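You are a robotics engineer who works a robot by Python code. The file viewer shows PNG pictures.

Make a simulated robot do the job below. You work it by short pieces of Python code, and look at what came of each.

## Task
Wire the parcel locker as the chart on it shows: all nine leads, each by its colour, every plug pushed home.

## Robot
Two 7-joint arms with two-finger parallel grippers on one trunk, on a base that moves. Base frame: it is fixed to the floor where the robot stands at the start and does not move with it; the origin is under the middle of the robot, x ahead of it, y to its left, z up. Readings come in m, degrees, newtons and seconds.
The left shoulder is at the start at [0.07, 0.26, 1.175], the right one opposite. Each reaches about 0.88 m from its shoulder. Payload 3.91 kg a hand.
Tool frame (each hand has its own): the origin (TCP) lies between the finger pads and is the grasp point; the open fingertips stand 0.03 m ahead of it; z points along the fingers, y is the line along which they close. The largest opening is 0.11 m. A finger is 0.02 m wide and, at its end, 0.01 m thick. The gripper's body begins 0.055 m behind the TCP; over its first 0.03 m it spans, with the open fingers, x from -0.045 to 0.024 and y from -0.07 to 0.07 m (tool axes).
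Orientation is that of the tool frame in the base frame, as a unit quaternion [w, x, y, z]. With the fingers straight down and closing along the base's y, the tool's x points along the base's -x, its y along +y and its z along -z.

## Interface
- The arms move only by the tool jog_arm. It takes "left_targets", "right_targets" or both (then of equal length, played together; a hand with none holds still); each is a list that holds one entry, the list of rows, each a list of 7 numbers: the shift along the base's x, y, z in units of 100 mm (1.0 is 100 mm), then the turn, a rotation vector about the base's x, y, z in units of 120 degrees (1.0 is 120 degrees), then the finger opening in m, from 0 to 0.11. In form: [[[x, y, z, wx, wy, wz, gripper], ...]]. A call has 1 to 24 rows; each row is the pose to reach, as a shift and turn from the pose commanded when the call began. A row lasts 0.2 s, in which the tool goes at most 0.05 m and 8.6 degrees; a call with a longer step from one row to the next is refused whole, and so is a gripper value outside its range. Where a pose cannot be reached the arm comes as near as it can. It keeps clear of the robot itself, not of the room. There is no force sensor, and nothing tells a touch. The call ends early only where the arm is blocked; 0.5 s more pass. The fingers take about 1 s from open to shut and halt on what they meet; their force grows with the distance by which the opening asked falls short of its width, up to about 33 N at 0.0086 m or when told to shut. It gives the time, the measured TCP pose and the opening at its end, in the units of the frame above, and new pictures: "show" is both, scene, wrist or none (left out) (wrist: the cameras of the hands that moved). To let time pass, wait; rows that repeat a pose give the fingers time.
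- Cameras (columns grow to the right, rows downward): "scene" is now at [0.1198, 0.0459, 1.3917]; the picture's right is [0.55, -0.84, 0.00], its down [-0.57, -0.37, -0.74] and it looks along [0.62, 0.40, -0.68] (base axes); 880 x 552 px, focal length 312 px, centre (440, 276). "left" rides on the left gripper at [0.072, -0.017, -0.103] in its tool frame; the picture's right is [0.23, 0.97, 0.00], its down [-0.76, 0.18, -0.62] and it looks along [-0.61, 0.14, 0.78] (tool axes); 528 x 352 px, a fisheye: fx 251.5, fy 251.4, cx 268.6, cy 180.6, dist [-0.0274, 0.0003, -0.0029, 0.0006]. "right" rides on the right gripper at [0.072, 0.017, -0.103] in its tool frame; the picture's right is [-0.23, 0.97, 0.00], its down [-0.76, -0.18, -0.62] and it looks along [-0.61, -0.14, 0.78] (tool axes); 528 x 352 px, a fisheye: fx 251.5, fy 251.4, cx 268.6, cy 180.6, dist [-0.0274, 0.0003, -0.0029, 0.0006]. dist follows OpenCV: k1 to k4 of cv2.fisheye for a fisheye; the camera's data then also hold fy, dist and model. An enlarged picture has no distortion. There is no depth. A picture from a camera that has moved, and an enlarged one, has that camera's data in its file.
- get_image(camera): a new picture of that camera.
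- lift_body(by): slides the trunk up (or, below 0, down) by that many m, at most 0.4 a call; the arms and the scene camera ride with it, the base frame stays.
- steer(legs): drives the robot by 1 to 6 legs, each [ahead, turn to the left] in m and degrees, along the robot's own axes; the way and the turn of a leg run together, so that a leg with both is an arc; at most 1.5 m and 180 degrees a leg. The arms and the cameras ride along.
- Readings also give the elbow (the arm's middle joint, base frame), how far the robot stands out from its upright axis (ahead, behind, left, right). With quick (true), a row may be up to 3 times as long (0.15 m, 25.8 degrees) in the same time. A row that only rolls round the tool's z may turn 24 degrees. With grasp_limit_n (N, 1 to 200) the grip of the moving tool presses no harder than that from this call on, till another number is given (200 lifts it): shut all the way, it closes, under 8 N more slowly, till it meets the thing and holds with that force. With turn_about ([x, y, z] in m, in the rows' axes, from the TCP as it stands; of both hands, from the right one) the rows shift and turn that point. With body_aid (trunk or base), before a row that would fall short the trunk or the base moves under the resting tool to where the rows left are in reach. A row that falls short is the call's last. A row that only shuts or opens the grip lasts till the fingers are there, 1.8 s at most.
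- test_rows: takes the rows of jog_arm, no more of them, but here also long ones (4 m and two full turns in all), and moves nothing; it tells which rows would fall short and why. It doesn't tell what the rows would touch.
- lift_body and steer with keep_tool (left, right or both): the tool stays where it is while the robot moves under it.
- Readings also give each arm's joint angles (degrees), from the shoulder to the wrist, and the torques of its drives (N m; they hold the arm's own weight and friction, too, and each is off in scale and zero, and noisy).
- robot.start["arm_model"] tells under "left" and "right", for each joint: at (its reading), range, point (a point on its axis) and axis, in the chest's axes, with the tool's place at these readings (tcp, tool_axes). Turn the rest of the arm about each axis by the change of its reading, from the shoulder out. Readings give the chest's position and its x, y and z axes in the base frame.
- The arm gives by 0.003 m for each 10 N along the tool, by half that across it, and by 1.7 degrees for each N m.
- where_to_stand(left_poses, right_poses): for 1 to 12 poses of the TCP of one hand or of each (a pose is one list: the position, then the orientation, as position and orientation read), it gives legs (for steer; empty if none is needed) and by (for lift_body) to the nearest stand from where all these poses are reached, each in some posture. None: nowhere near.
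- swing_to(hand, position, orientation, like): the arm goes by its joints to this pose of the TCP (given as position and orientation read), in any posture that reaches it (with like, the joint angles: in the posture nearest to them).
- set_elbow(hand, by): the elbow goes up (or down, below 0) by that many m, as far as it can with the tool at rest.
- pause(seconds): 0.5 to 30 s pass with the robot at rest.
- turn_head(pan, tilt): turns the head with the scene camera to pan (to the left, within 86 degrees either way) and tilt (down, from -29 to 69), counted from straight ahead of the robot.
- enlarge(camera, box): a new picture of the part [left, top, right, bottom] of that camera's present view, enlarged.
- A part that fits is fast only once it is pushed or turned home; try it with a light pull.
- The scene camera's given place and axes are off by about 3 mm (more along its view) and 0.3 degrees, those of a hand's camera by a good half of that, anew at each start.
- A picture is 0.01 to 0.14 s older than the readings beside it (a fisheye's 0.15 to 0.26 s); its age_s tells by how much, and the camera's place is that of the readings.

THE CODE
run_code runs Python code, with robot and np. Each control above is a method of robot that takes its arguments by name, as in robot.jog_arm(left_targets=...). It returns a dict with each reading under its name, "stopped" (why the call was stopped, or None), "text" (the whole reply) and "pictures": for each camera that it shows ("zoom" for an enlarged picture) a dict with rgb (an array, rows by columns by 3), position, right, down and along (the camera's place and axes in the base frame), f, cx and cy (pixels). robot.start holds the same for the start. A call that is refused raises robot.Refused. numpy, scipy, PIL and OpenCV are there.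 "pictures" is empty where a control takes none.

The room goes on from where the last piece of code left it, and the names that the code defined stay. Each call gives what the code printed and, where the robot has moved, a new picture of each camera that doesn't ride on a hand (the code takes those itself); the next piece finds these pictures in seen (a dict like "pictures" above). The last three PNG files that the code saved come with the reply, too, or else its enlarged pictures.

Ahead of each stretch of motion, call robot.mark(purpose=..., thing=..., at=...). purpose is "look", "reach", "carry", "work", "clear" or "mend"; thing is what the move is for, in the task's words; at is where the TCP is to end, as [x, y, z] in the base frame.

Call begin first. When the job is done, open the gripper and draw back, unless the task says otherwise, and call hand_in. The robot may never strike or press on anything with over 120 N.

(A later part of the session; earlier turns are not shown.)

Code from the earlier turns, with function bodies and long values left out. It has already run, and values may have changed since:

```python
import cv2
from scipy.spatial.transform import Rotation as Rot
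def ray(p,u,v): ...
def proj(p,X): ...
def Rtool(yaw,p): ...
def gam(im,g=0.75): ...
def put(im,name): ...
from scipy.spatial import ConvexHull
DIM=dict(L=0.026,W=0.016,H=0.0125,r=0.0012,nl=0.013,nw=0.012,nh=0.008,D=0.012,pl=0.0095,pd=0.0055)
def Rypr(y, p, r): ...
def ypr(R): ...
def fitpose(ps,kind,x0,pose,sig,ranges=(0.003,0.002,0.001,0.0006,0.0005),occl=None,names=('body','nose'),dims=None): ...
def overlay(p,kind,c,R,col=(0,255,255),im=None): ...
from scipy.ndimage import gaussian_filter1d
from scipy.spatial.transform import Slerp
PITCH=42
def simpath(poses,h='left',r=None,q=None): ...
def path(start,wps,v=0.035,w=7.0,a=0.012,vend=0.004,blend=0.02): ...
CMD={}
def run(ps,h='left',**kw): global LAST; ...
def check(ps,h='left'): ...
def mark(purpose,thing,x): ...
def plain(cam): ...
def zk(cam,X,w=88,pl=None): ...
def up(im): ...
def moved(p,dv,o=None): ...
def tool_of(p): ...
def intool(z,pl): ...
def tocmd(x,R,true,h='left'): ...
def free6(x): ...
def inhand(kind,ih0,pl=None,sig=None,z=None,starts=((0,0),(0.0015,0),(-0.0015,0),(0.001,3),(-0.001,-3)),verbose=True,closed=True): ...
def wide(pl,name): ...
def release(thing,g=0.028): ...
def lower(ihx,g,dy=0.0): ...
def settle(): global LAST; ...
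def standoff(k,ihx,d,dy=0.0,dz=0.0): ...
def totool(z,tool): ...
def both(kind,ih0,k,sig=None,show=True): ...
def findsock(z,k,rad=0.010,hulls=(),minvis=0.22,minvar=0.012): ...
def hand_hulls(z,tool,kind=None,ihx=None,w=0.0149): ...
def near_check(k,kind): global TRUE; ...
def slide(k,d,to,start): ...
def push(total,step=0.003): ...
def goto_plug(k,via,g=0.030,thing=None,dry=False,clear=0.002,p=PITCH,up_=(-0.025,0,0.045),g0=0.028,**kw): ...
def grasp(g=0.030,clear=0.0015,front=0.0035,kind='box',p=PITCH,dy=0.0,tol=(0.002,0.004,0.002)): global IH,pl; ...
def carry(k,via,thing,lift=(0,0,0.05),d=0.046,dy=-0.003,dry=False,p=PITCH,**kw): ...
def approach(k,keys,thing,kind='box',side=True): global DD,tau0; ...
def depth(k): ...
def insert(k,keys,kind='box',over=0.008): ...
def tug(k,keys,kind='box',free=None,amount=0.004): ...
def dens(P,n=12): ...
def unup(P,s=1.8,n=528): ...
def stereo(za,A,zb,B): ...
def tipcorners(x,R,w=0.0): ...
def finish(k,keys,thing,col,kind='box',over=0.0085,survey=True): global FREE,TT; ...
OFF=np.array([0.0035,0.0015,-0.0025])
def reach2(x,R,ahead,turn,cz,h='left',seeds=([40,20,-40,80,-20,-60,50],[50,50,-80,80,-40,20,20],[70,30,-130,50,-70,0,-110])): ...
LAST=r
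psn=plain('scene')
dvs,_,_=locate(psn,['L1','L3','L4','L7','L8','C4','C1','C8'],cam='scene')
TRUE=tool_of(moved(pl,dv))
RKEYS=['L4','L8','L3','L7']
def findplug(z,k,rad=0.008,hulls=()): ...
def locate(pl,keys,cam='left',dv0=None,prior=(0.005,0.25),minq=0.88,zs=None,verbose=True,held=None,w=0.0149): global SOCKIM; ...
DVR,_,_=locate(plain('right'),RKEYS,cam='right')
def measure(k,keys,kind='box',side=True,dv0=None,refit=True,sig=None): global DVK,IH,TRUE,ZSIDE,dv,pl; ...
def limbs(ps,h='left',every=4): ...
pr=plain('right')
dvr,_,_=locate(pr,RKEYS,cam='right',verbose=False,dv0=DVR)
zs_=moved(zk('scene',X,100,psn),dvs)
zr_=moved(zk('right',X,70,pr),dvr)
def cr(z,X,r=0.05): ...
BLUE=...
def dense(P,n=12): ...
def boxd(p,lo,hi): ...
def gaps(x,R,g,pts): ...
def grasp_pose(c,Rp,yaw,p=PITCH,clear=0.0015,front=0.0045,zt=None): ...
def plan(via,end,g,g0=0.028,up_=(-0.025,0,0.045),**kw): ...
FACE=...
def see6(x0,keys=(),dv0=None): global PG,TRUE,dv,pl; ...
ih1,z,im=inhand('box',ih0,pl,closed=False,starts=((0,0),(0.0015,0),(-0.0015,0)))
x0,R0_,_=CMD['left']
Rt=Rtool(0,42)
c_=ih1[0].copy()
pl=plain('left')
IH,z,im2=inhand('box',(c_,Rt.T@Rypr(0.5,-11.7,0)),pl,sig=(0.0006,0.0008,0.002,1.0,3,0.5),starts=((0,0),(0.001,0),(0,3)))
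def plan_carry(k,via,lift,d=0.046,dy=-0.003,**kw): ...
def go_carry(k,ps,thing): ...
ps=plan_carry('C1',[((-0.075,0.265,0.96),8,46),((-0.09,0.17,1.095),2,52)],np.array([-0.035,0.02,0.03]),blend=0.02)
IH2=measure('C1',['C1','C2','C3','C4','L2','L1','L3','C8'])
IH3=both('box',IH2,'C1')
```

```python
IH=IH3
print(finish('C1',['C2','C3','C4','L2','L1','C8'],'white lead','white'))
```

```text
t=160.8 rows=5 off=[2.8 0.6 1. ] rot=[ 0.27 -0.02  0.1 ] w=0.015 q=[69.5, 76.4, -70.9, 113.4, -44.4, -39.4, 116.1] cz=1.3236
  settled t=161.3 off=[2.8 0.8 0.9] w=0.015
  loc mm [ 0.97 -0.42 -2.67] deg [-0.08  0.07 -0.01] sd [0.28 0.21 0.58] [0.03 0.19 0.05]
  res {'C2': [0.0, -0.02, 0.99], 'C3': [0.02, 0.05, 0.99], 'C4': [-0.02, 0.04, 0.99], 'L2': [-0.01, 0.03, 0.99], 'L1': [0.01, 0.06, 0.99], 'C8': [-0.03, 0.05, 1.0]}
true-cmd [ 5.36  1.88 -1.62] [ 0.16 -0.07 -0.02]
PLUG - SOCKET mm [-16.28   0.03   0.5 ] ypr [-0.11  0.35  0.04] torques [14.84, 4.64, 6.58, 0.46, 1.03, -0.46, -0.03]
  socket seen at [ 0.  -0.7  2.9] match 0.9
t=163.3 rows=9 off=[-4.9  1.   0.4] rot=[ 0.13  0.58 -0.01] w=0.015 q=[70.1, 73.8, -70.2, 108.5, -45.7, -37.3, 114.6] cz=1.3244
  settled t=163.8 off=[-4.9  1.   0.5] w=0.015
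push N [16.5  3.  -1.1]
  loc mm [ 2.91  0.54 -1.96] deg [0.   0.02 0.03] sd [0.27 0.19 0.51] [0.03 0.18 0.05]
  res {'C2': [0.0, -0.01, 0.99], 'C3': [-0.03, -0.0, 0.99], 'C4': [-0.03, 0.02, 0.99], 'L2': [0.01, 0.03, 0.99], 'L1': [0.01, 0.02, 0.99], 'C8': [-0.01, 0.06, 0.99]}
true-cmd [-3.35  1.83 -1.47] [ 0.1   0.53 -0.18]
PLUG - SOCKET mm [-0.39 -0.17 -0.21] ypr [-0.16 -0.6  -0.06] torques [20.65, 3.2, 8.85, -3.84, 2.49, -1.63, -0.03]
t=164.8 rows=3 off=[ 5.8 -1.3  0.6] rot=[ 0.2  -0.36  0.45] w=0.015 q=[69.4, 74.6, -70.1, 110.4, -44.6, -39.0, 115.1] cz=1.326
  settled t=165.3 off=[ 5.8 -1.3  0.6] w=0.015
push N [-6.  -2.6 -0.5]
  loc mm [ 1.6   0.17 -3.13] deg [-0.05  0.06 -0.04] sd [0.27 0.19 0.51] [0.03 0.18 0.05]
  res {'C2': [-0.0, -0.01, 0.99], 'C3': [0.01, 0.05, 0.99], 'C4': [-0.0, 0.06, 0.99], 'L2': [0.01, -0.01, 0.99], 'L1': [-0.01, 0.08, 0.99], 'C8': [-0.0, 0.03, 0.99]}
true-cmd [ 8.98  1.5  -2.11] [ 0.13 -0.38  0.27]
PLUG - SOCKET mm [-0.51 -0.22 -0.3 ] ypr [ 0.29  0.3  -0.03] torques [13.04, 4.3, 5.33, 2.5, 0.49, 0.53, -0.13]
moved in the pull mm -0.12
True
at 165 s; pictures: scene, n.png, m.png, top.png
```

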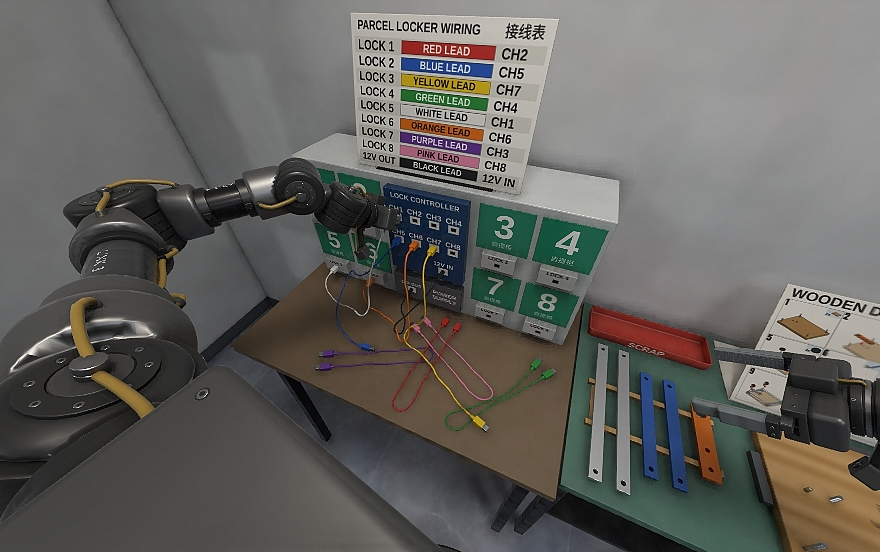

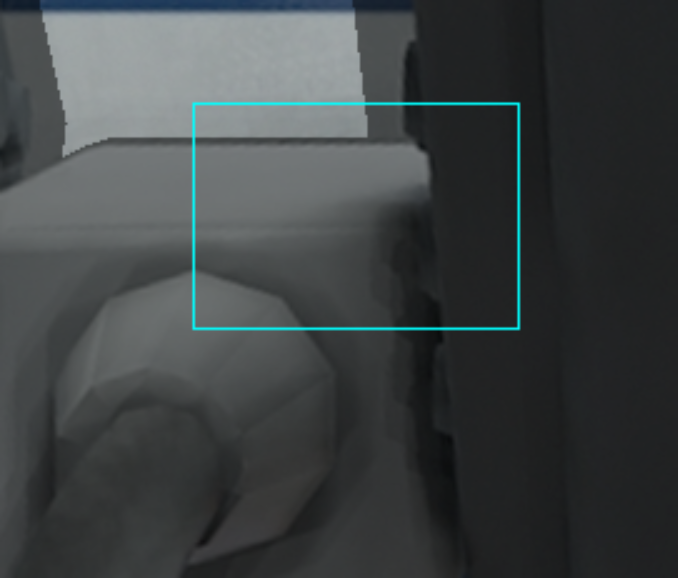

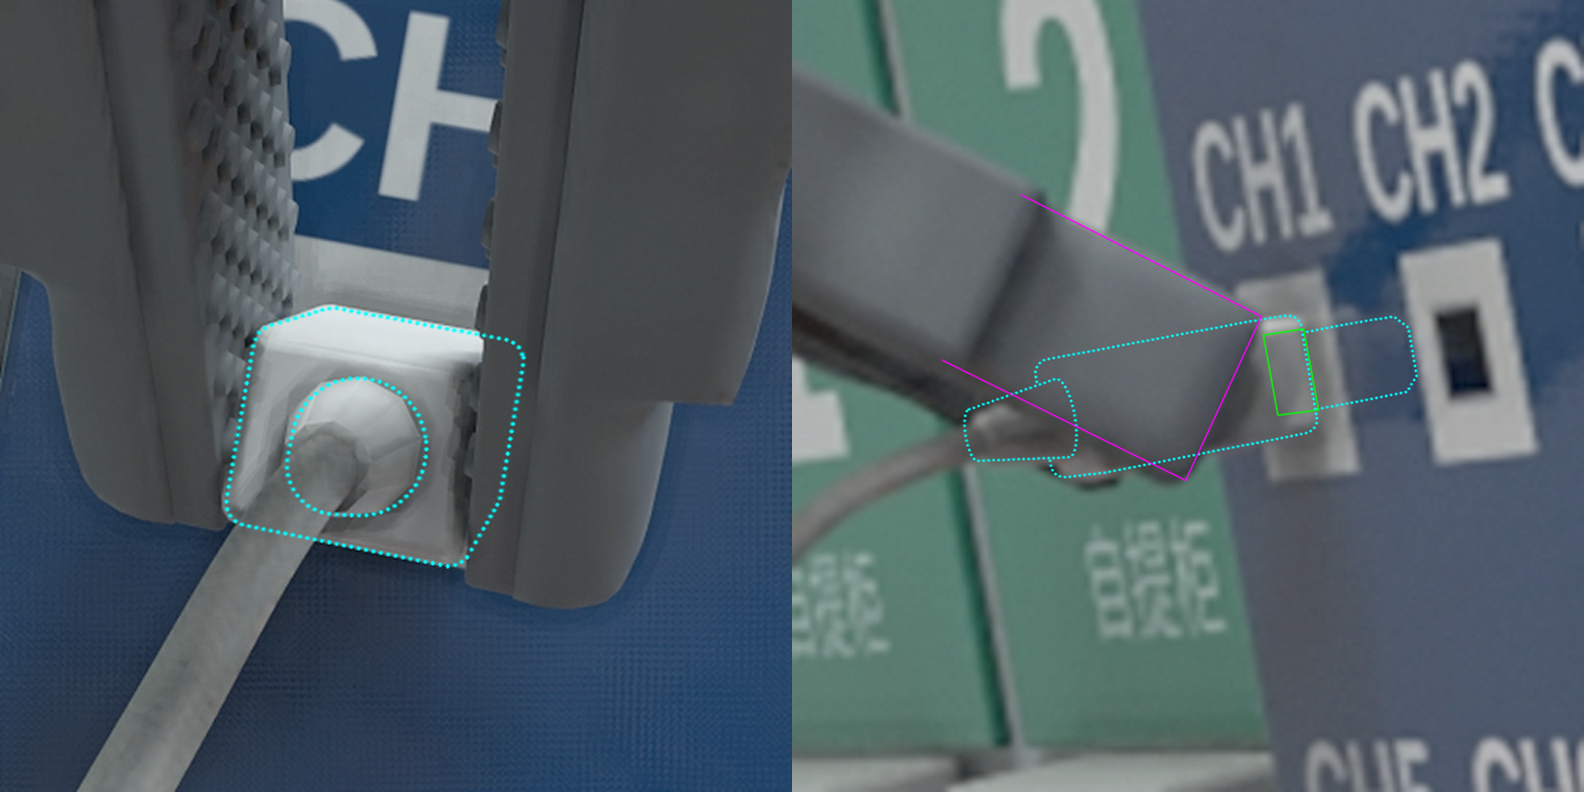

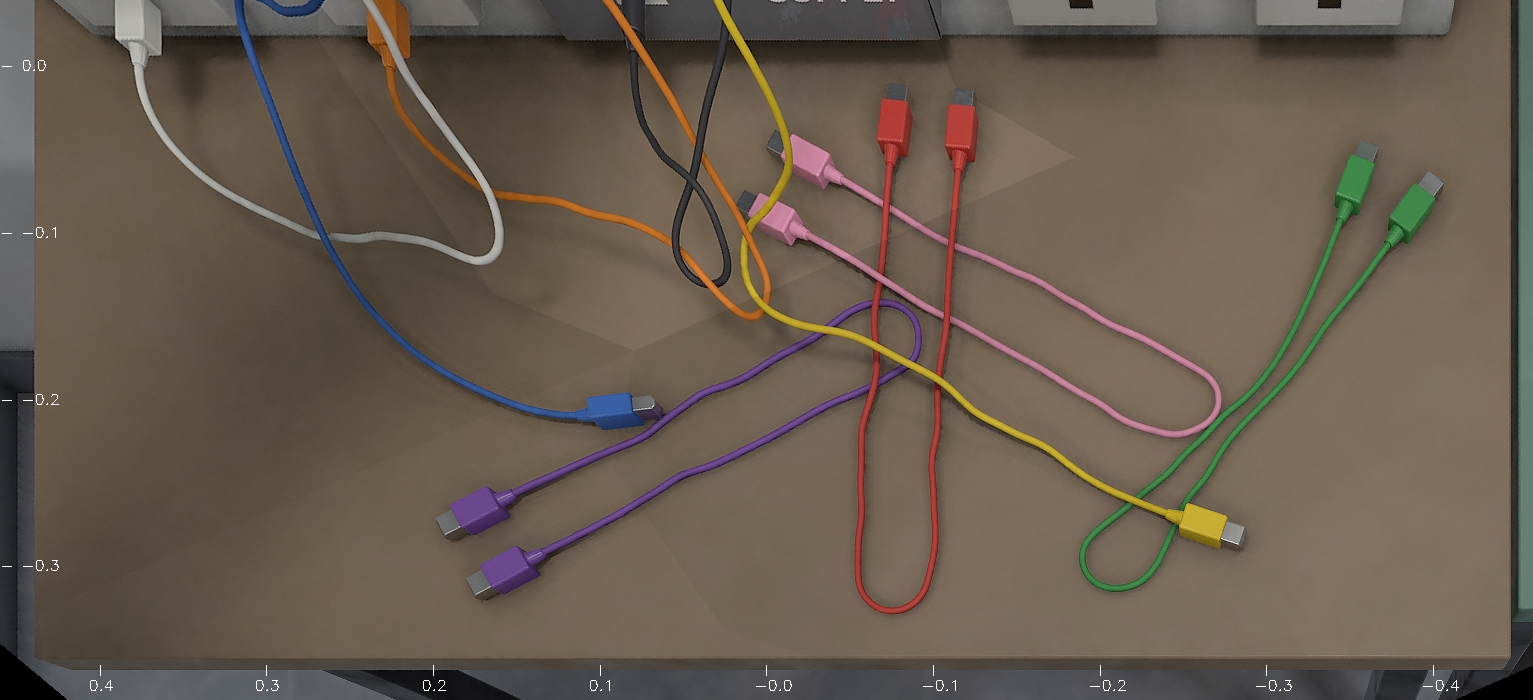

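```python
X=np.array([-0.208,0.088,0.806])
def look(X,r=0.035,ws=90,wr=60):
    global zs_,zr_,pr,dvr
    pr=plain('right'); dvr,_,_=locate(pr,RKEYS,cam='right',verbose=False,dv0=DVR)
    zs_=moved(zk('scene',X,ws,psn),dvs); zr_=moved(zk('right',X,wr,pr),dvr)
    put(np.hstack([cv2.resize(i,(792,792)) for i in (gam(cr(zs_,X,r)['rgb']),up(gam(cr(zr_,X,r)['rgb'])))]),'k.png')
def fit6(starts,X,r=0.035,ps=None):
    best=None
    for s in starts:
        x,q,sd=fitpose(ps or [zs_,zr_],'box',s,free6,[0.01,0.01,0.005,10,10,15],ranges=(0.003,0.002,0.001,0.0006,0.0005),names=('body',)); print(x,round(q,2))
        if best is None or q>best[0]: best=(q,x)
    a=overlay(cr(zs_,X,r),'box',*free6(best[1])); b=up(overlay(cr(zr_,X,r),'box',*free6(best[1])))
    put(np.hstack([cv2.resize(i,(792,792)) for i in (a,b)]),'f.png'); return best[1]
look(X)
B2=fit6([[-0.2075,0.074,0.807,-86,0,r] for r in (0,30,60,90,120,150)],X)
X2=np.array([-0.11,0.18,0.90])
zs2=moved(zk('scene',X2,260,psn),dvs); zr2=moved(zk('right',X2,150,pr),dvr)
put(np.hstack([gam(zs2['rgb']),cv2.copyMakeBorder(gam(zr2['rgb']),0,24,0,0,0)]),'s2.png')
```

```text
[ -0.2072   0.0761   0.8084 -85.2353   2.8871  15.9192] 0.8
[ -0.2056   0.0768   0.8054 -83.7779  -0.2801  43.2136] 0.63
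[ -0.2061   0.0767   0.8064 -83.561    0.7099  90.8743] 0.93
[ -0.2061   0.0767   0.8064 -83.523    0.6628  90.9799] 0.93
[ -0.2071   0.0752   0.8085 -84.8717   1.6796 147.7677] 0.66
[ -0.2036   0.0789   0.8017 -74.9589 -14.6039 149.9123] 0.7
at 165 s; pictures: k.png, f.png, s2.png
```

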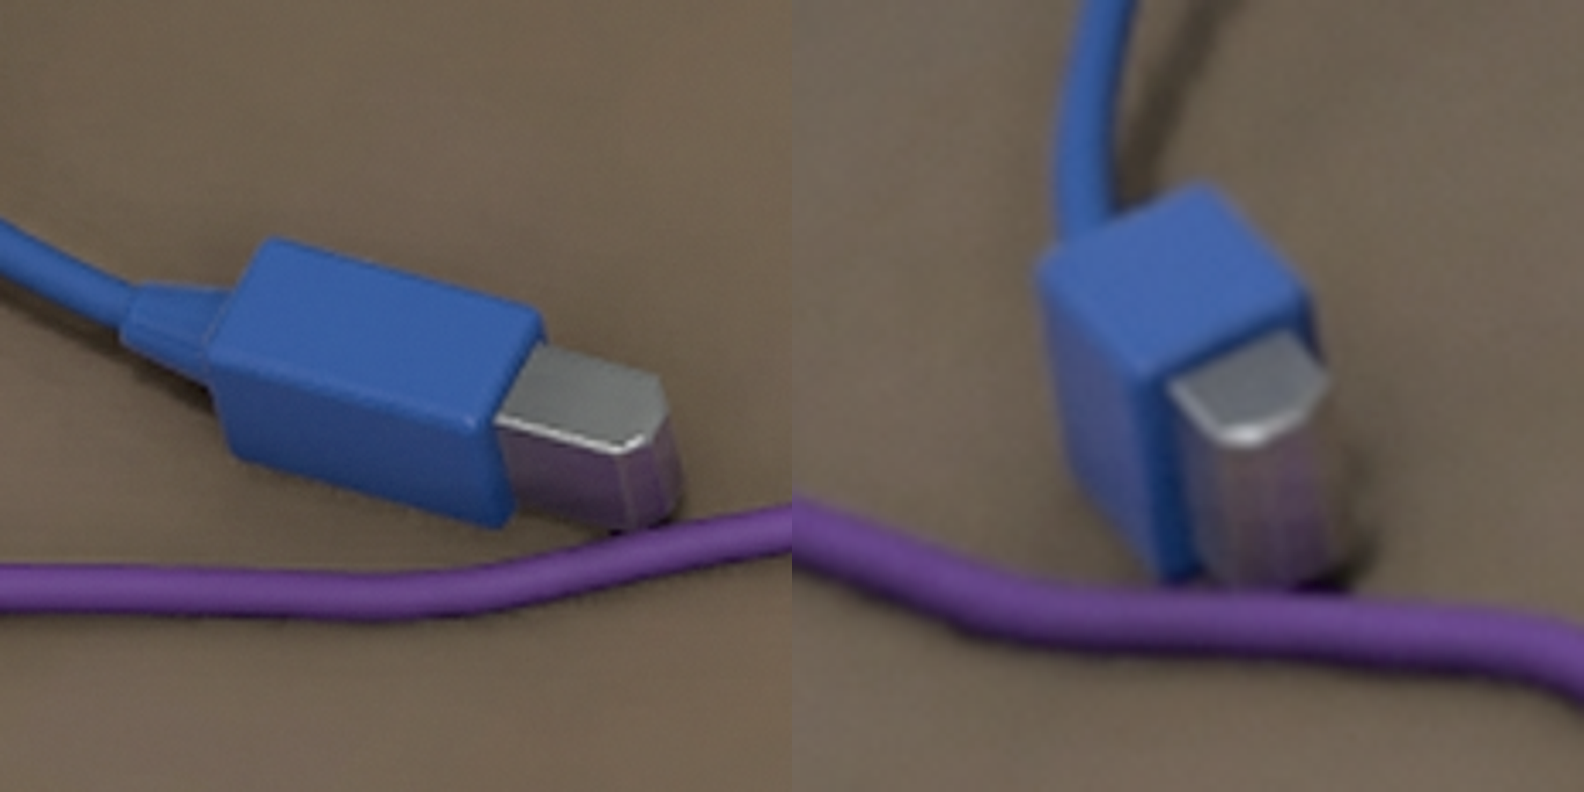

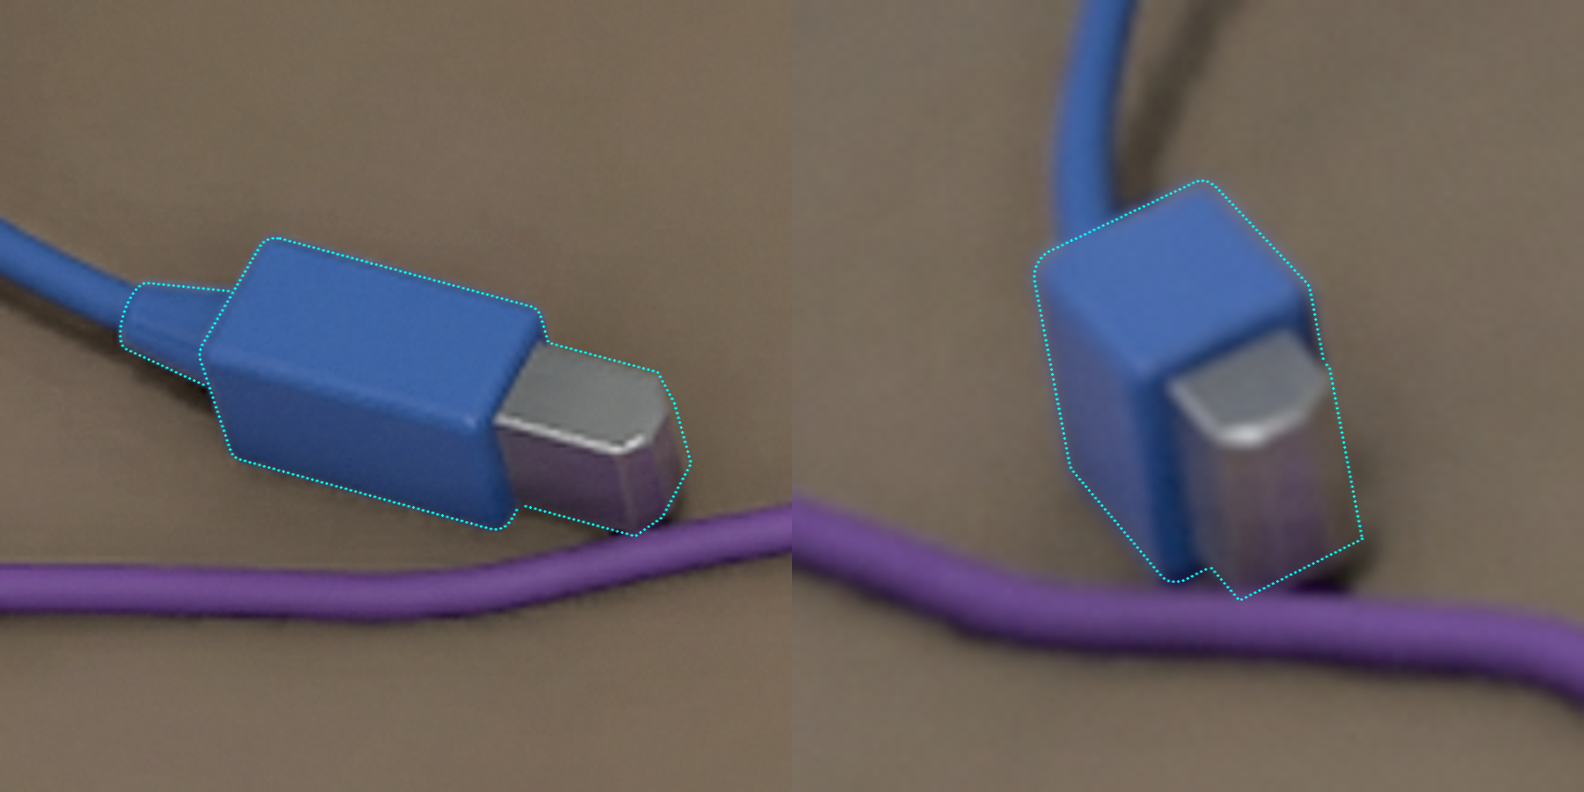

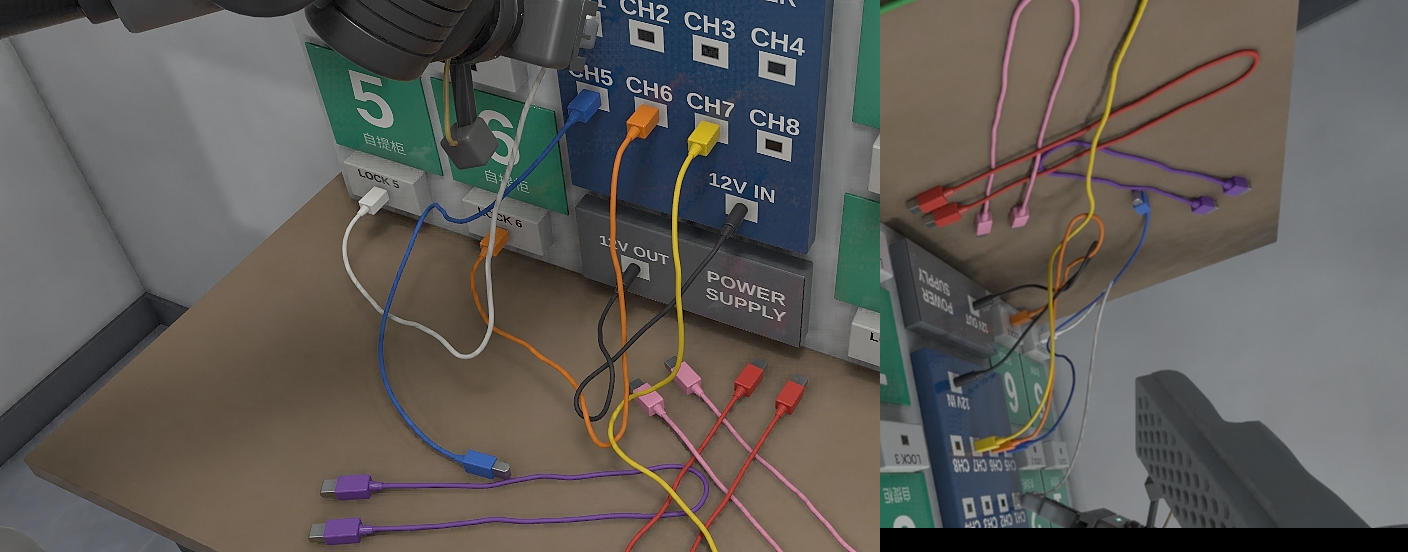

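```python
X2=np.array([-0.11,0.17,0.92])
zs2=moved(zk('scene',X2,230,psn),dvs); zr2=moved(zk('right',X2,110,pr),dvr)
a=gam(zs2['rgb']); b=gam(zr2['rgb'])
def ticks(im,s=2):
    im=cv2.resize(im,None,fx=s,fy=s,interpolation=cv2.INTER_CUBIC)
    for u in range(0,im.shape[1]//s,50): cv2.line(im,(u*s,0),(u*s,10),(255,255,0),1); cv2.putText(im,str(u),(u*s+2,22),0,0.45,(255,255,0),1)
    for v in range(0,im.shape[0]//s,50): cv2.line(im,(0,v*s),(10,v*s),(255,255,0),1); cv2.putText(im,str(v),(12,v*s+4),0,0.45,(255,255,0),1)
    return im
put(ticks(a),'s2.png'); put(ticks(b),'r2.png')
```

```text
at 165 s; pictures: s2.png, r2.png
```

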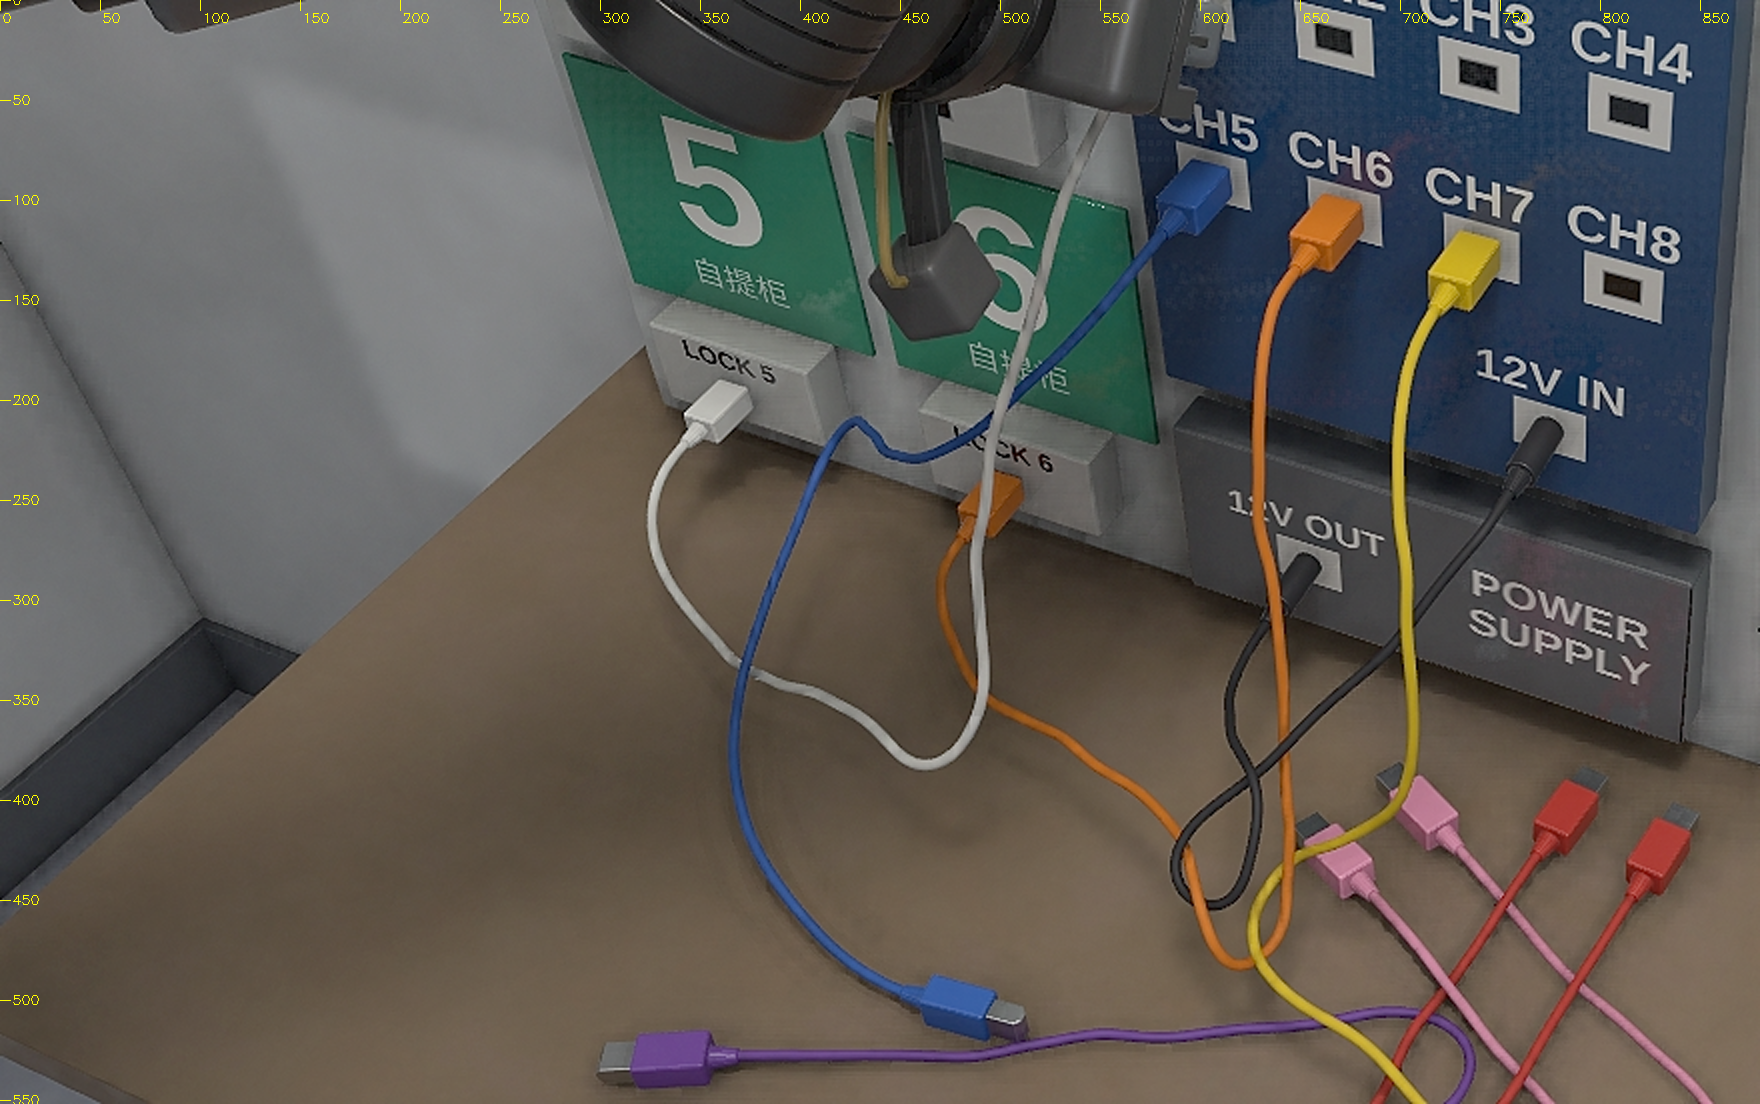

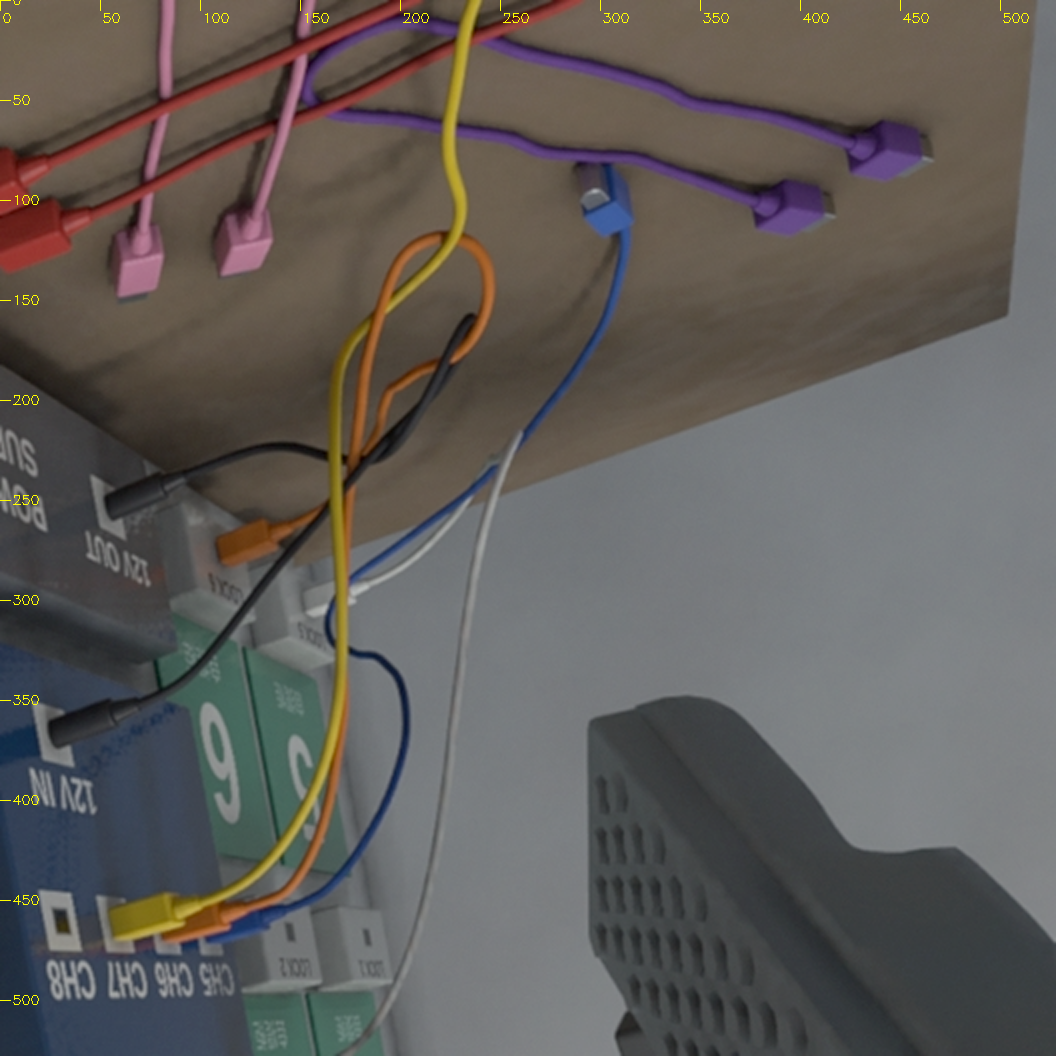

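```python
from scipy.interpolate import splprep,splev
def resamp(P,n):
    P=np.array(P,float); tck,u=splprep(P.T,s=0,k=min(3,len(P)-1)); return np.array(splev(np.linspace(0,1,n),tck)).T
def trace(za,A,zb,B,n=120):
    A=resamp(A,n); B=resamp(B,n); ra=np.array([ray(za,*a)[1] for a in A]); rb=np.array([ray(zb,*b)[1] for b in B]); oa,ob=za['position'],zb['position']
    N=np.cross(ra[:,None],rb[None]); E=np.abs(N@(ob-oa))/np.linalg.norm(N,axis=2)
    D=np.full((n+1,n+1),1e9); D[0,0]=0
    for i in range(n):
        for j in range(n): D[i+1,j+1]=E[i,j]+min(D[i,j],D[i,j+1]+0.0004,D[i+1,j]+0.0004)
    i=j=n; out=[]
    while i>0 and j>0:
        nn=N[i-1,j-1]; out.append(np.r_[oa+ra[i-1]*(np.cross(ob-oa,rb[j-1])@nn)/(nn@nn),E[i-1,j-1]])
        k=np.argmin([D[i-1,j-1],D[i-1,j]+0.0004,D[i,j-1]+0.0004]); i-=k<2; j-=k!=1
    out=np.array(out[::-1]); print('max epipolar miss',out[:,3].max().round(4)); return gaussian_filter1d(out[:,:3],2,axis=0,mode='nearest')
BL=trace(zs2,np.array([(1163,235),(1130,280),(1085,330),(1035,380),(990,420),(950,447),(915,459),(890,452),(872,432),(856,421),(838,435),(818,475),(798,530),(772,600),(748,665),(735,740),(742,820),(772,885),(820,945),(870,982),(903,994)])/2,
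         zr2,np.array([(268,917),(310,900),(345,868),(380,815),(400,760),(407,715),(398,675),(378,657),(350,652),(332,640),(330,615),(345,588),(400,543),(450,505),(495,468),(530,430),(570,378),(605,320),(622,260),(625,232)])/2)
print(BL[::8].round(3), np.linalg.norm(np.diff(BL,axis=0),axis=1).sum())
def transport(P,R0,t_end):
    T=np.diff(P[::4],axis=0); T=np.vstack([T/np.linalg.norm(T,axis=1)[:,None],t_end]); t=-R0[:,0]; up_=R0[:,2].copy()
    for t2 in T:
        ax=np.cross(t,t2); a=np.arctan2(np.linalg.norm(ax),t@t2)
        up_=Rot.from_rotvec(ax/max(np.linalg.norm(ax),1e-9)*a).apply(up_); t=t2
    return up_
R0b=Rypr(B2[3],B2[4],0); u_=transport(BL,np.eye(3),R0b[:,0]); ul=R0b.T@u_; print('twist-free up in the upright plug frame',ul.round(2),'roll',np.degrees(np.arctan2(-ul[1],ul[2])).round())
WH=trace(zs2,np.array([(1103,115),(1070,180),(1040,285),(1012,375),(990,450),(977,550),(984,660),(975,730),(950,758),(925,765)])/2,zr2,np.array([(345,1053),(378,1022),(415,945),(440,840),(456,720),(470,600),(490,505),(520,435)])/2,60); print(WH[::6].round(3))
```

```text
max epipolar miss 0.0063
[[-0.034  0.079  1.04 ]
 [-0.053  0.079  1.038]
 [-0.07   0.089  1.023]
 [-0.081  0.106  1.002]
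 [-0.086  0.13   0.976]
 [-0.08   0.167  0.943]
 [-0.049  0.217  0.91 ]
 [-0.038  0.254  0.876]
 [-0.062  0.252  0.863]
 [-0.09   0.244  0.856]
 [-0.116  0.238  0.848]
 [-0.14   0.231  0.839]
 [-0.161  0.22   0.828]
 [-0.181  0.2    0.819]
 [-0.196  0.175  0.811]
 [-0.205  0.148  0.803]
 [-0.212  0.117  0.808]] 0.5487297822020016
twist-free up in the upright plug frame [ 0.   -0.63  0.78] roll 39.0
max epipolar miss 0.0078
[[-0.057  0.081  1.102]
 [-0.071  0.083  1.092]
 [-0.084  0.087  1.072]
 [-0.094  0.091  1.05 ]
 [-0.102  0.098  1.025]
 [-0.11   0.106  0.998]
 [-0.116  0.112  0.971]
 [-0.123  0.113  0.945]
 [-0.133  0.109  0.92 ]
 [-0.143  0.107  0.898]
 [-0.153  0.118  0.875]]
at 165 s; pictures: none, as the robot has not moved
```

```python
Rx=lambda a:Rot.from_euler('x',a,degrees=True).as_matrix()
WH2=np.vstack([WH,dense(np.array([WH[-1],[-0.147,0.16,0.862],[-0.135,0.20,0.85],[-0.122,0.237,0.84],[-0.09,0.30,0.838],[-0.037,0.335,0.851]]))])
xg,Rg=grasp_pose(*free6(B2),B2[3],clear=0.005,front=0.005); print(xg)
xp=xg+[0,0,0.016]-Rg[:,2]*0.014-OFF
ps=plan([((-0.175,0.10,1.125),-15,48),((-0.245,0.125,0.96),-65,42)],(xp,Rg),0.022,up_=(-0.035,0,0.035))
for x,R,g in ps: print(x,'white',gaps(x+OFF,R,g,WH2),'blue',min(gaps(x+OFF,R,g,BL).values()))
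print(gaps(xg,Rg,0.022,WH2),gaps(xg,Rg,0.022,BL))
ihb=(Rg.T@(free6(B2)[0]-xg),Rg.T@Rypr(B2[3],0,90)); xs,Rs=standoff('L2',ihb,0.046); print(xs,Rs.round(2))
ps2=path((xg,Rg,0),[(xg+[-0.02,0.015,0.05],Rg,0),(np.array([-0.2,0.22,1.0]),Slerp([0,1],Rot.from_matrix([Rg,Rs]))(0.6).as_matrix(),0),(xs,Rs,0)],blend=0.03,v=0.04,w=8.0)
o=simpath([(x,R) for x,R,g in ps+ps2])
for (x,R,g),(q,e,m) in zip(ps2,o[len(ps):]): print(x,q.round(),round(e,4),round(m),min(gaps(x+OFF,R,0.012,WH2).values()))
```

```text
[-0.2097  0.109   0.832 ]
rows 17 max err 0.0001 min margin 18 end q [ 47.  71. -85.  71. -39.  39.  20.]
every row is in reach
shoulder [-0.6  -0.07  1.33] elbow end [-0.43  0.25  1.22] max x -0.43 wrist end [-0.23  0.24  1.  ] max x -0.2
[-0.05    0.0768  1.1369] white {'finger': 25, 'rail': 64, 'body': 91, 'cam': 97} blue 69
[-0.0643  0.0769  1.1505] white {'finger': 28, 'rail': 83, 'body': 110, 'cam': 115} blue 81
[-0.089   0.0795  1.1596] white {'finger': 33, 'rail': 107, 'body': 136, 'cam': 141} blue 93
[-0.1237  0.0876  1.147 ] white {'finger': 43, 'rail': 126, 'body': 156, 'cam': 168} blue 95
[-0.1582  0.096   1.1318] white {'finger': 60, 'rail': 144, 'body': 174, 'cam': 195} blue 105
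[-0.1804  0.102   1.1112] white {'finger': 68, 'rail': 146, 'body': 176, 'cam': 209} blue 106
[-0.1916  0.1059  1.0858] white {'finger': 65, 'rail': 137, 'body': 168, 'cam': 211} blue 96
[-0.2025  0.1098  1.0603] white {'finger': 64, 'rail': 129, 'body': 161, 'cam': 212} blue 91
[-0.2133  0.1137  1.0348] white {'finger': 66, 'rail': 121, 'body': 155, 'cam': 212} blue 91
[-0.2241  0.1175  1.0092] white {'finger': 69, 'rail': 112, 'body': 150, 'cam': 212} blue 97
[-0.2349  0.1214  0.9837] white {'finger': 74, 'rail': 105, 'body': 145, 'cam': 211} blue 109
[-0.2415  0.1239  0.9559] white {'finger': 71, 'rail': 94, 'body': 135, 'cam': 194} blue 113
[-0.2334  0.1219  0.9225] white {'finger': 50, 'rail': 71, 'body': 112, 'cam': 162} blue 82
[-0.225   0.1196  0.8954] white {'finger': 39, 'rail': 53, 'body': 93, 'cam': 135} blue 55
[-0.219   0.118   0.8761] white {'finger': 34, 'rail': 39, 'body': 80, 'cam': 116} blue 37
[-0.2154  0.1171  0.8646] white {'finger': 31, 'rail': 32, 'body': 71, 'cam': 105} blue 27
[-0.2143  0.1168  0.8609] white {'finger': 29, 'rail': 30, 'body': 66, 'cam': 101} blue 24
{'finger': 31, 'rail': 10, 'body': 43, 'cam': 91} {'finger': 13, 'rail': 47, 'body': 56, 'cam': 61}
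[-0.082   0.219   1.0433] [[-0.74 -0.    0.67]
 [-0.67  0.   -0.74]
 [ 0.   -1.   -0.  ]]
[-0.2127  0.1112  0.8395] [ 45.  68. -85.  68. -37.  39.  19.] 0.0 47 13
[-0.2199  0.1167  0.8575] [ 45.  71. -84.  72. -38.  38.  20.] 0.0 46 31
[-0.2276  0.1253  0.8815] [ 46.  74. -82.  75. -40.  39.  21.] 0.0 44 47
[-0.2259  0.1362  0.897 ] [ 48.  75. -85.  72. -40.  46.  26.] 0.0 44 44
[-0.2226  0.1471  0.9104] [ 51.  75. -89.  68. -39.  54.  31.] 0.0 45 44
[-0.2192  0.1579  0.9237] [ 53.  75. -92.  64. -36.  62.  38.] 0.0 48 50
[-0.2159  0.1688  0.9371] [ 53.  75. -94.  61. -32.  69.  47.] 0.0 46 59
[-0.2125  0.1797  0.9504] [ 50.  75. -92.  58. -26.  74.  58.] 0.0 41 70
[-0.2091  0.1905  0.9638] [ 45.  75. -86.  56. -20.  79.  69.] 0.0 36 79
[-0.2058  0.2014  0.9771] [ 38.  76. -77.  54. -16.  82.  80.] 0.0 33 88
[-0.2023  0.2122  0.9905] [ 30.  76. -66.  52. -13.  84.  90.] 0.0 31 97
[-0.1934  0.2194  1.0018] [ 23.  75. -56.  51. -12.  85. 100.] 0.0 30 102
[-0.1742  0.2198  1.0095] [ 22.  73. -50.  49. -14.  85. 106.] 0.0 30 96
[-0.1542  0.2196  1.0168] [ 22.  71. -45.  47. -17.  83. 112.] 0.0 32 89
[-0.1341  0.2195  1.0242] [ 22.  69. -39.  46. -21.  80. 117.] 0.0 35 87
[-0.1153  0.2193  1.0311] [ 22.  67. -33.  46. -25.  76. 122.] 0.0 39 88
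[-0.1006  0.2192  1.0365] [ 22.  66. -29.  46. -28.  73. 125.] 0.0 42 91
[-0.0902  0.2191  1.0403] [ 21.  65. -25.  46. -31.  70. 127.] 0.0 44 94
[-0.084   0.2191  1.0426] [ 21.  64. -23.  46. -32.  68. 128.] 0.0 44 97
[-0.082   0.219   1.0433] [ 22.  64. -23.  46. -33.  67. 128.] 0.0 44 98
at 165 s; pictures: scene
```

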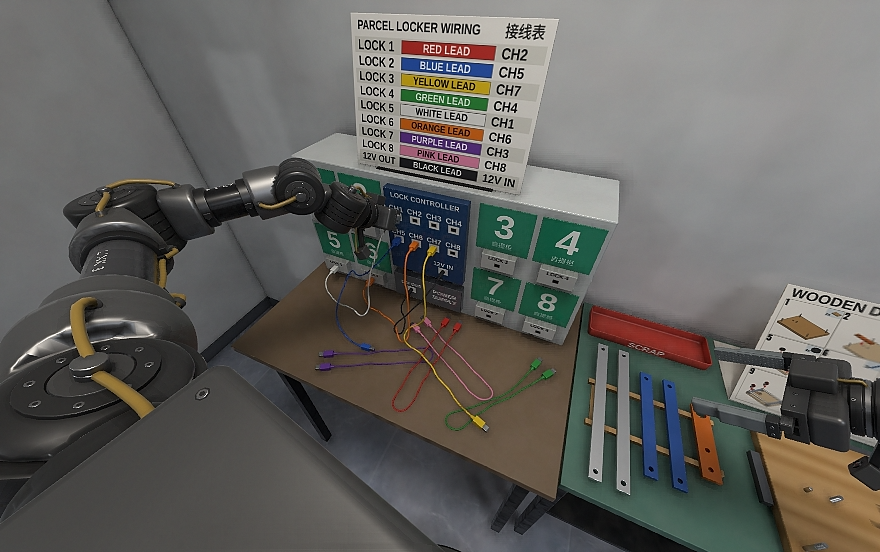

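```python
release('white lead')
ps=plan([((-0.17,0.105,1.12),-17,48),((-0.24,0.125,0.96),-65,42)],(xp,Rg),0.022,up_=(-0.035,0,0.035))
mark('reach','blue lead',xg); run(ps); settle()
B2h=see6(B2)
```

```text
t=166.2 rows=1 off=[ 2.8 -1.6 -1.7] rot=[0.36 0.3  0.5 ] w=0.0278 q=[69.6, 74.4, -70.1, 110.4, -45.8, -38.9, 115.6] cz=1.3251
rows 17 max err 0.0 min margin 20 end q [ 47.  71. -85.  71. -39.  39.  20.]
every row is in reach
shoulder [-0.6  -0.07  1.33] elbow end [-0.43  0.25  1.22] max x -0.43 wrist end [-0.23  0.24  1.  ] max x -0.2
t=169.9 rows=17 off=[ 2.3 -1.  -1.2] rot=[-0.06 -0.2   0.29] w=0.0221 q=[51.3, 70.4, -93.1, 70.9, -32.9, 40.1, 23.0] cz=1.329
  settled t=170.4 off=[ 2.3 -1.2 -1. ] w=0.0221
[ -0.2069   0.0767   0.8084 -83.6076   0.6311  90.0467] 0.99 sd [0.0001 0.0008 0.0003 0.2463 0.6723 0.384 ] was [ -0.2061   0.0767   0.8064 -83.561    0.7099  90.8743]
at 170 s; pictures: scene, g.png
```

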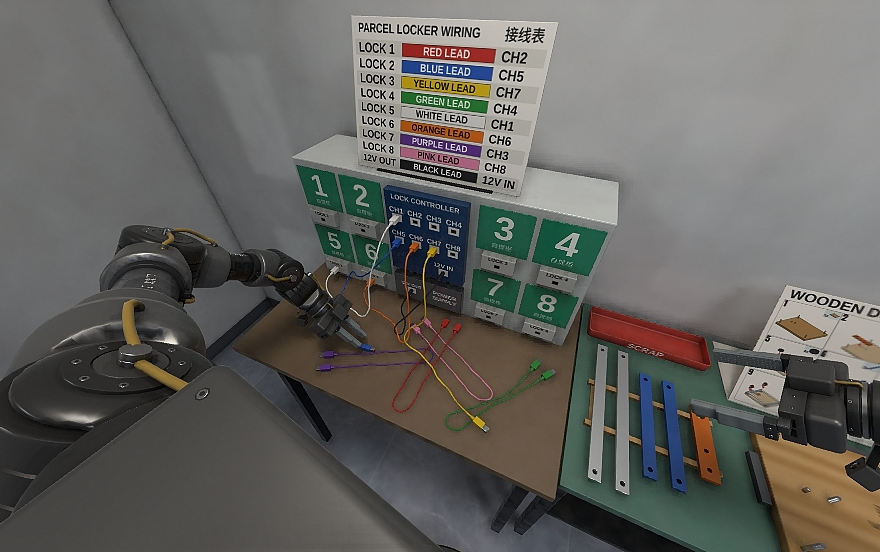

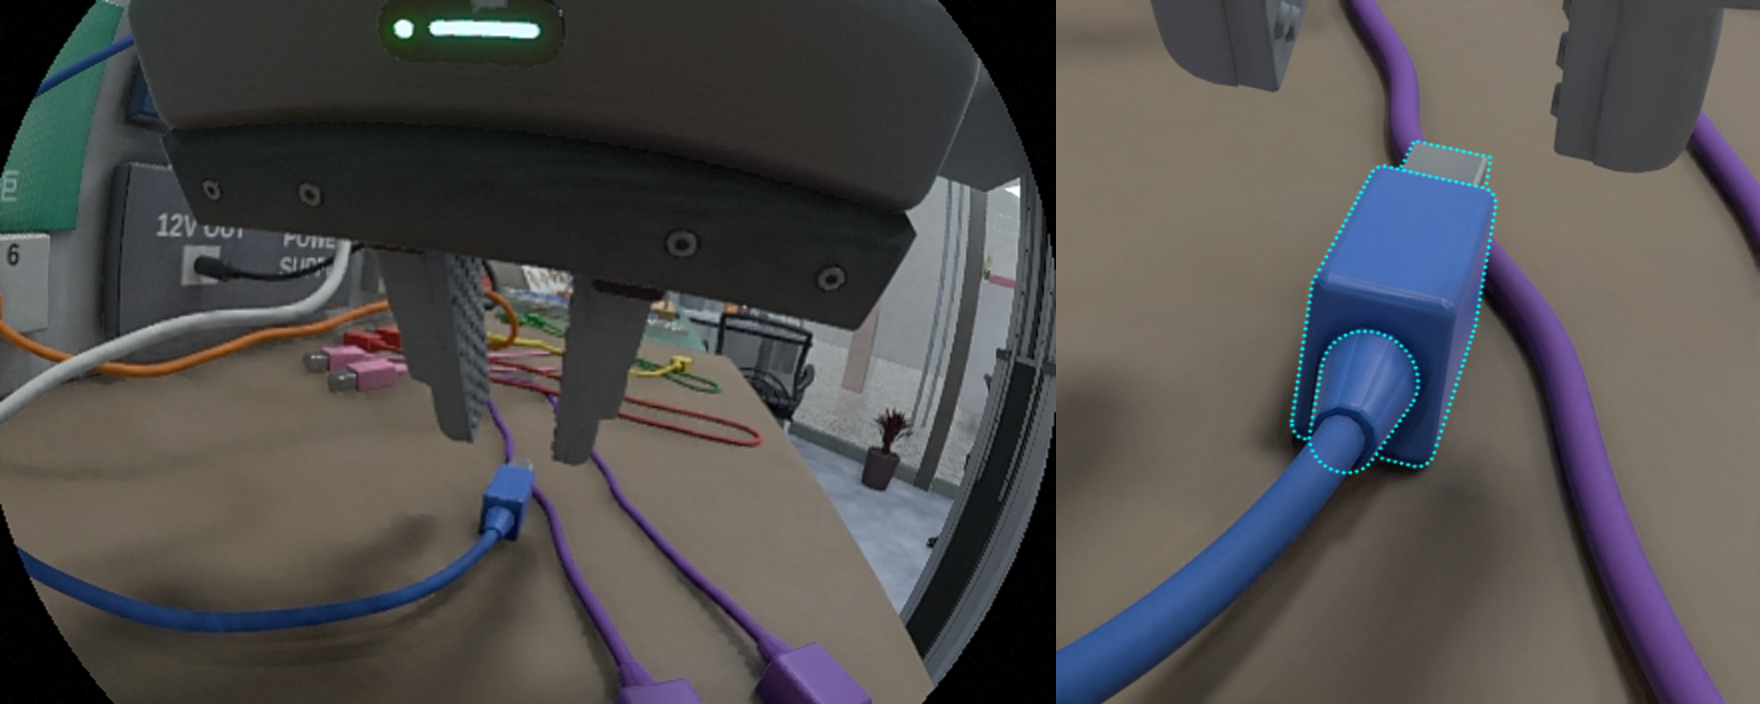

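```python
def inhand(kind,ih0,pl=None,sig=None,z=None,starts=((0,0),(0.0015,0),(-0.0015,0),(0.001,3),(-0.001,-3)),verbose=True,closed=True):
    if z is None:
        pl=pl or plain('left'); xt,Rt=tool_of(pl)
        z=intool(zk('left',xt+Rt@(ih0[0]+ih0[1]@[-0.012,0,0.003]),88,pl),pl)
    if sig is None: sig=(0.0015,0.0006,0.003,0.4,4,0.4) if closed else (0.004,0.004,0.004,4,4,4)
    side=abs(ih0[1][1,2])>0.7          # gripped across its thickness
    if side and closed: sig=[sig[i] for i in (0,2,1,4,3,5)]
    w=((DIM['H'] if side else DIM['W']) if kind=='box' else DIM['D'])-0.0016
    oc=(lambda p:[ConvexHull(proj(p,np.array([[a*0.0102,-(w/2+b),c] for a in(-1,1) for b in(0,0.012) for c in(-0.03,0.030)])))]) if closed else None
    res_=[]; pose=lambda x:(ih0[0]+ih0[1]@x[:3],ih0[1]@Rypr(*x[3:6]))
    for dz,dp in starts:
        x,q,sd=fitpose([z],kind,[0,dz,0,dp,0,0] if side else [0,0,dz,0,dp,0],pose,sig,ranges=(0.002,0.001,0.0005,0.0004,0.0003),names=('body',),occl=oc); res_.append((q,x,sd))
    res_.sort(key=lambda a:-a[0]); q,x,sd=res_[0]
    x,q,sd=fitpose([z],kind,x,pose,sig,ranges=(0.0002,0.0002),occl=oc)
    if verbose: print('  in hand: d mm',(x[:3]*1000).round(2),'ypr',x[3:].round(2),'q',round(q,2),'sd',(sd[:3]*1000).round(2),sd[3:].round(2),'others',[round(a[0],2) for a in res_])
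    return pose(x),z,cv2.resize(up(overlay(z,kind,*pose(x))),None,fx=1.5,fy=1.5)
def grasp6(x6,g,yaw=None,clear=0.0015,front=0.0045,zt=None,p=PITCH,tol=(0.002,0.002,0.002),wid=None):
    global IH,pl
    c,Rp=free6(x6); xg2,Rg2=grasp_pose(c,Rp,x6[3] if yaw is None else yaw,p=p,clear=clear,front=front,zt=zt); xc,Rc=tocmd(xg2,Rg2,TRUE)
    ih0=(Rg2.T@(c-xg2),Rg2.T@Rp); print('move mm',((xc-CMD['left'][0])*1000).round(1))
    run(path(CMD['left'],[(xc,Rc,g)],v=0.015,a=0.008,vend=0.003)); settle()
    pl=plain('left'); ih1,z,im=inhand('box',ih0,pl,closed=False,starts=((0,0),(0.0015,0),(-0.0015,0)))
    d=Rtool(0,p)@(ih1[0]-ih0[0])
    if (np.abs(d)>tol).any(): put(im,'h.png'); print('NOT CLOSED',d); return False
    x0,R0_,_=CMD['left']; run([(x0,R0_,0.0)]); settle()
    c_=ih1[0].copy(); c_[1]=-0.0003; roll=90*round(x6[5]/90); Rn=Rtool(0,p).T@Rypr(0,x6[4],roll)
    pl=plain('left'); IH,z,im2=inhand('box',(c_,Rn),pl,sig=(0.0004,0.0008,0.002,0.4,2,0.4),starts=((0,0),(0.001,0)))
    put(np.hstack([im,im2]),'h.png'); w=LAST['left_gripper_width']; return abs(w-(0.012 if roll%180 else 0.015))<0.001
print(grasp6(B2h,0.022,clear=0.005,front=0.005,zt=B2h[2]-0.008))
```

```text
move mm [  1.3  -6.6 -26.6]
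t=171.5 rows=4 off=[2.8 1.3 0.4] rot=[-0.03 -0.39  0.02] w=0.0221 q=[48.8, 66.9, -93.3, 66.6, -30.9, 40.9, 22.2] cz=1.329
  settled t=172.0 off=[2.9 1.4 0.2] w=0.0221
  in hand: d mm [ 0.64 -0.05  0.14] ypr [-0.79 -0.01 -0.35] q 0.93 sd [0.58 0.19 0.06] [0.29 0.21 0.37] others [0.95, 0.95, 0.95]
t=172.6 rows=1 off=[ 3.   1.3 -0. ] rot=[-0.03 -0.34  0.17] w=0.0117 q=[48.8, 66.8, -93.3, 66.5, -30.9, 41.0, 22.2] cz=1.329
  settled t=173.2 off=[ 3.   1.3 -0. ] w=0.0117
  in hand: d mm [ 0.14  0.43 -0.05] ypr [-0.92 -0.34  0.46] q 0.9 sd [0.35 0.12 0.11] [0.26 0.25 0.31] others [0.9, 0.9]
True
at 173 s; pictures: scene, h.png
```

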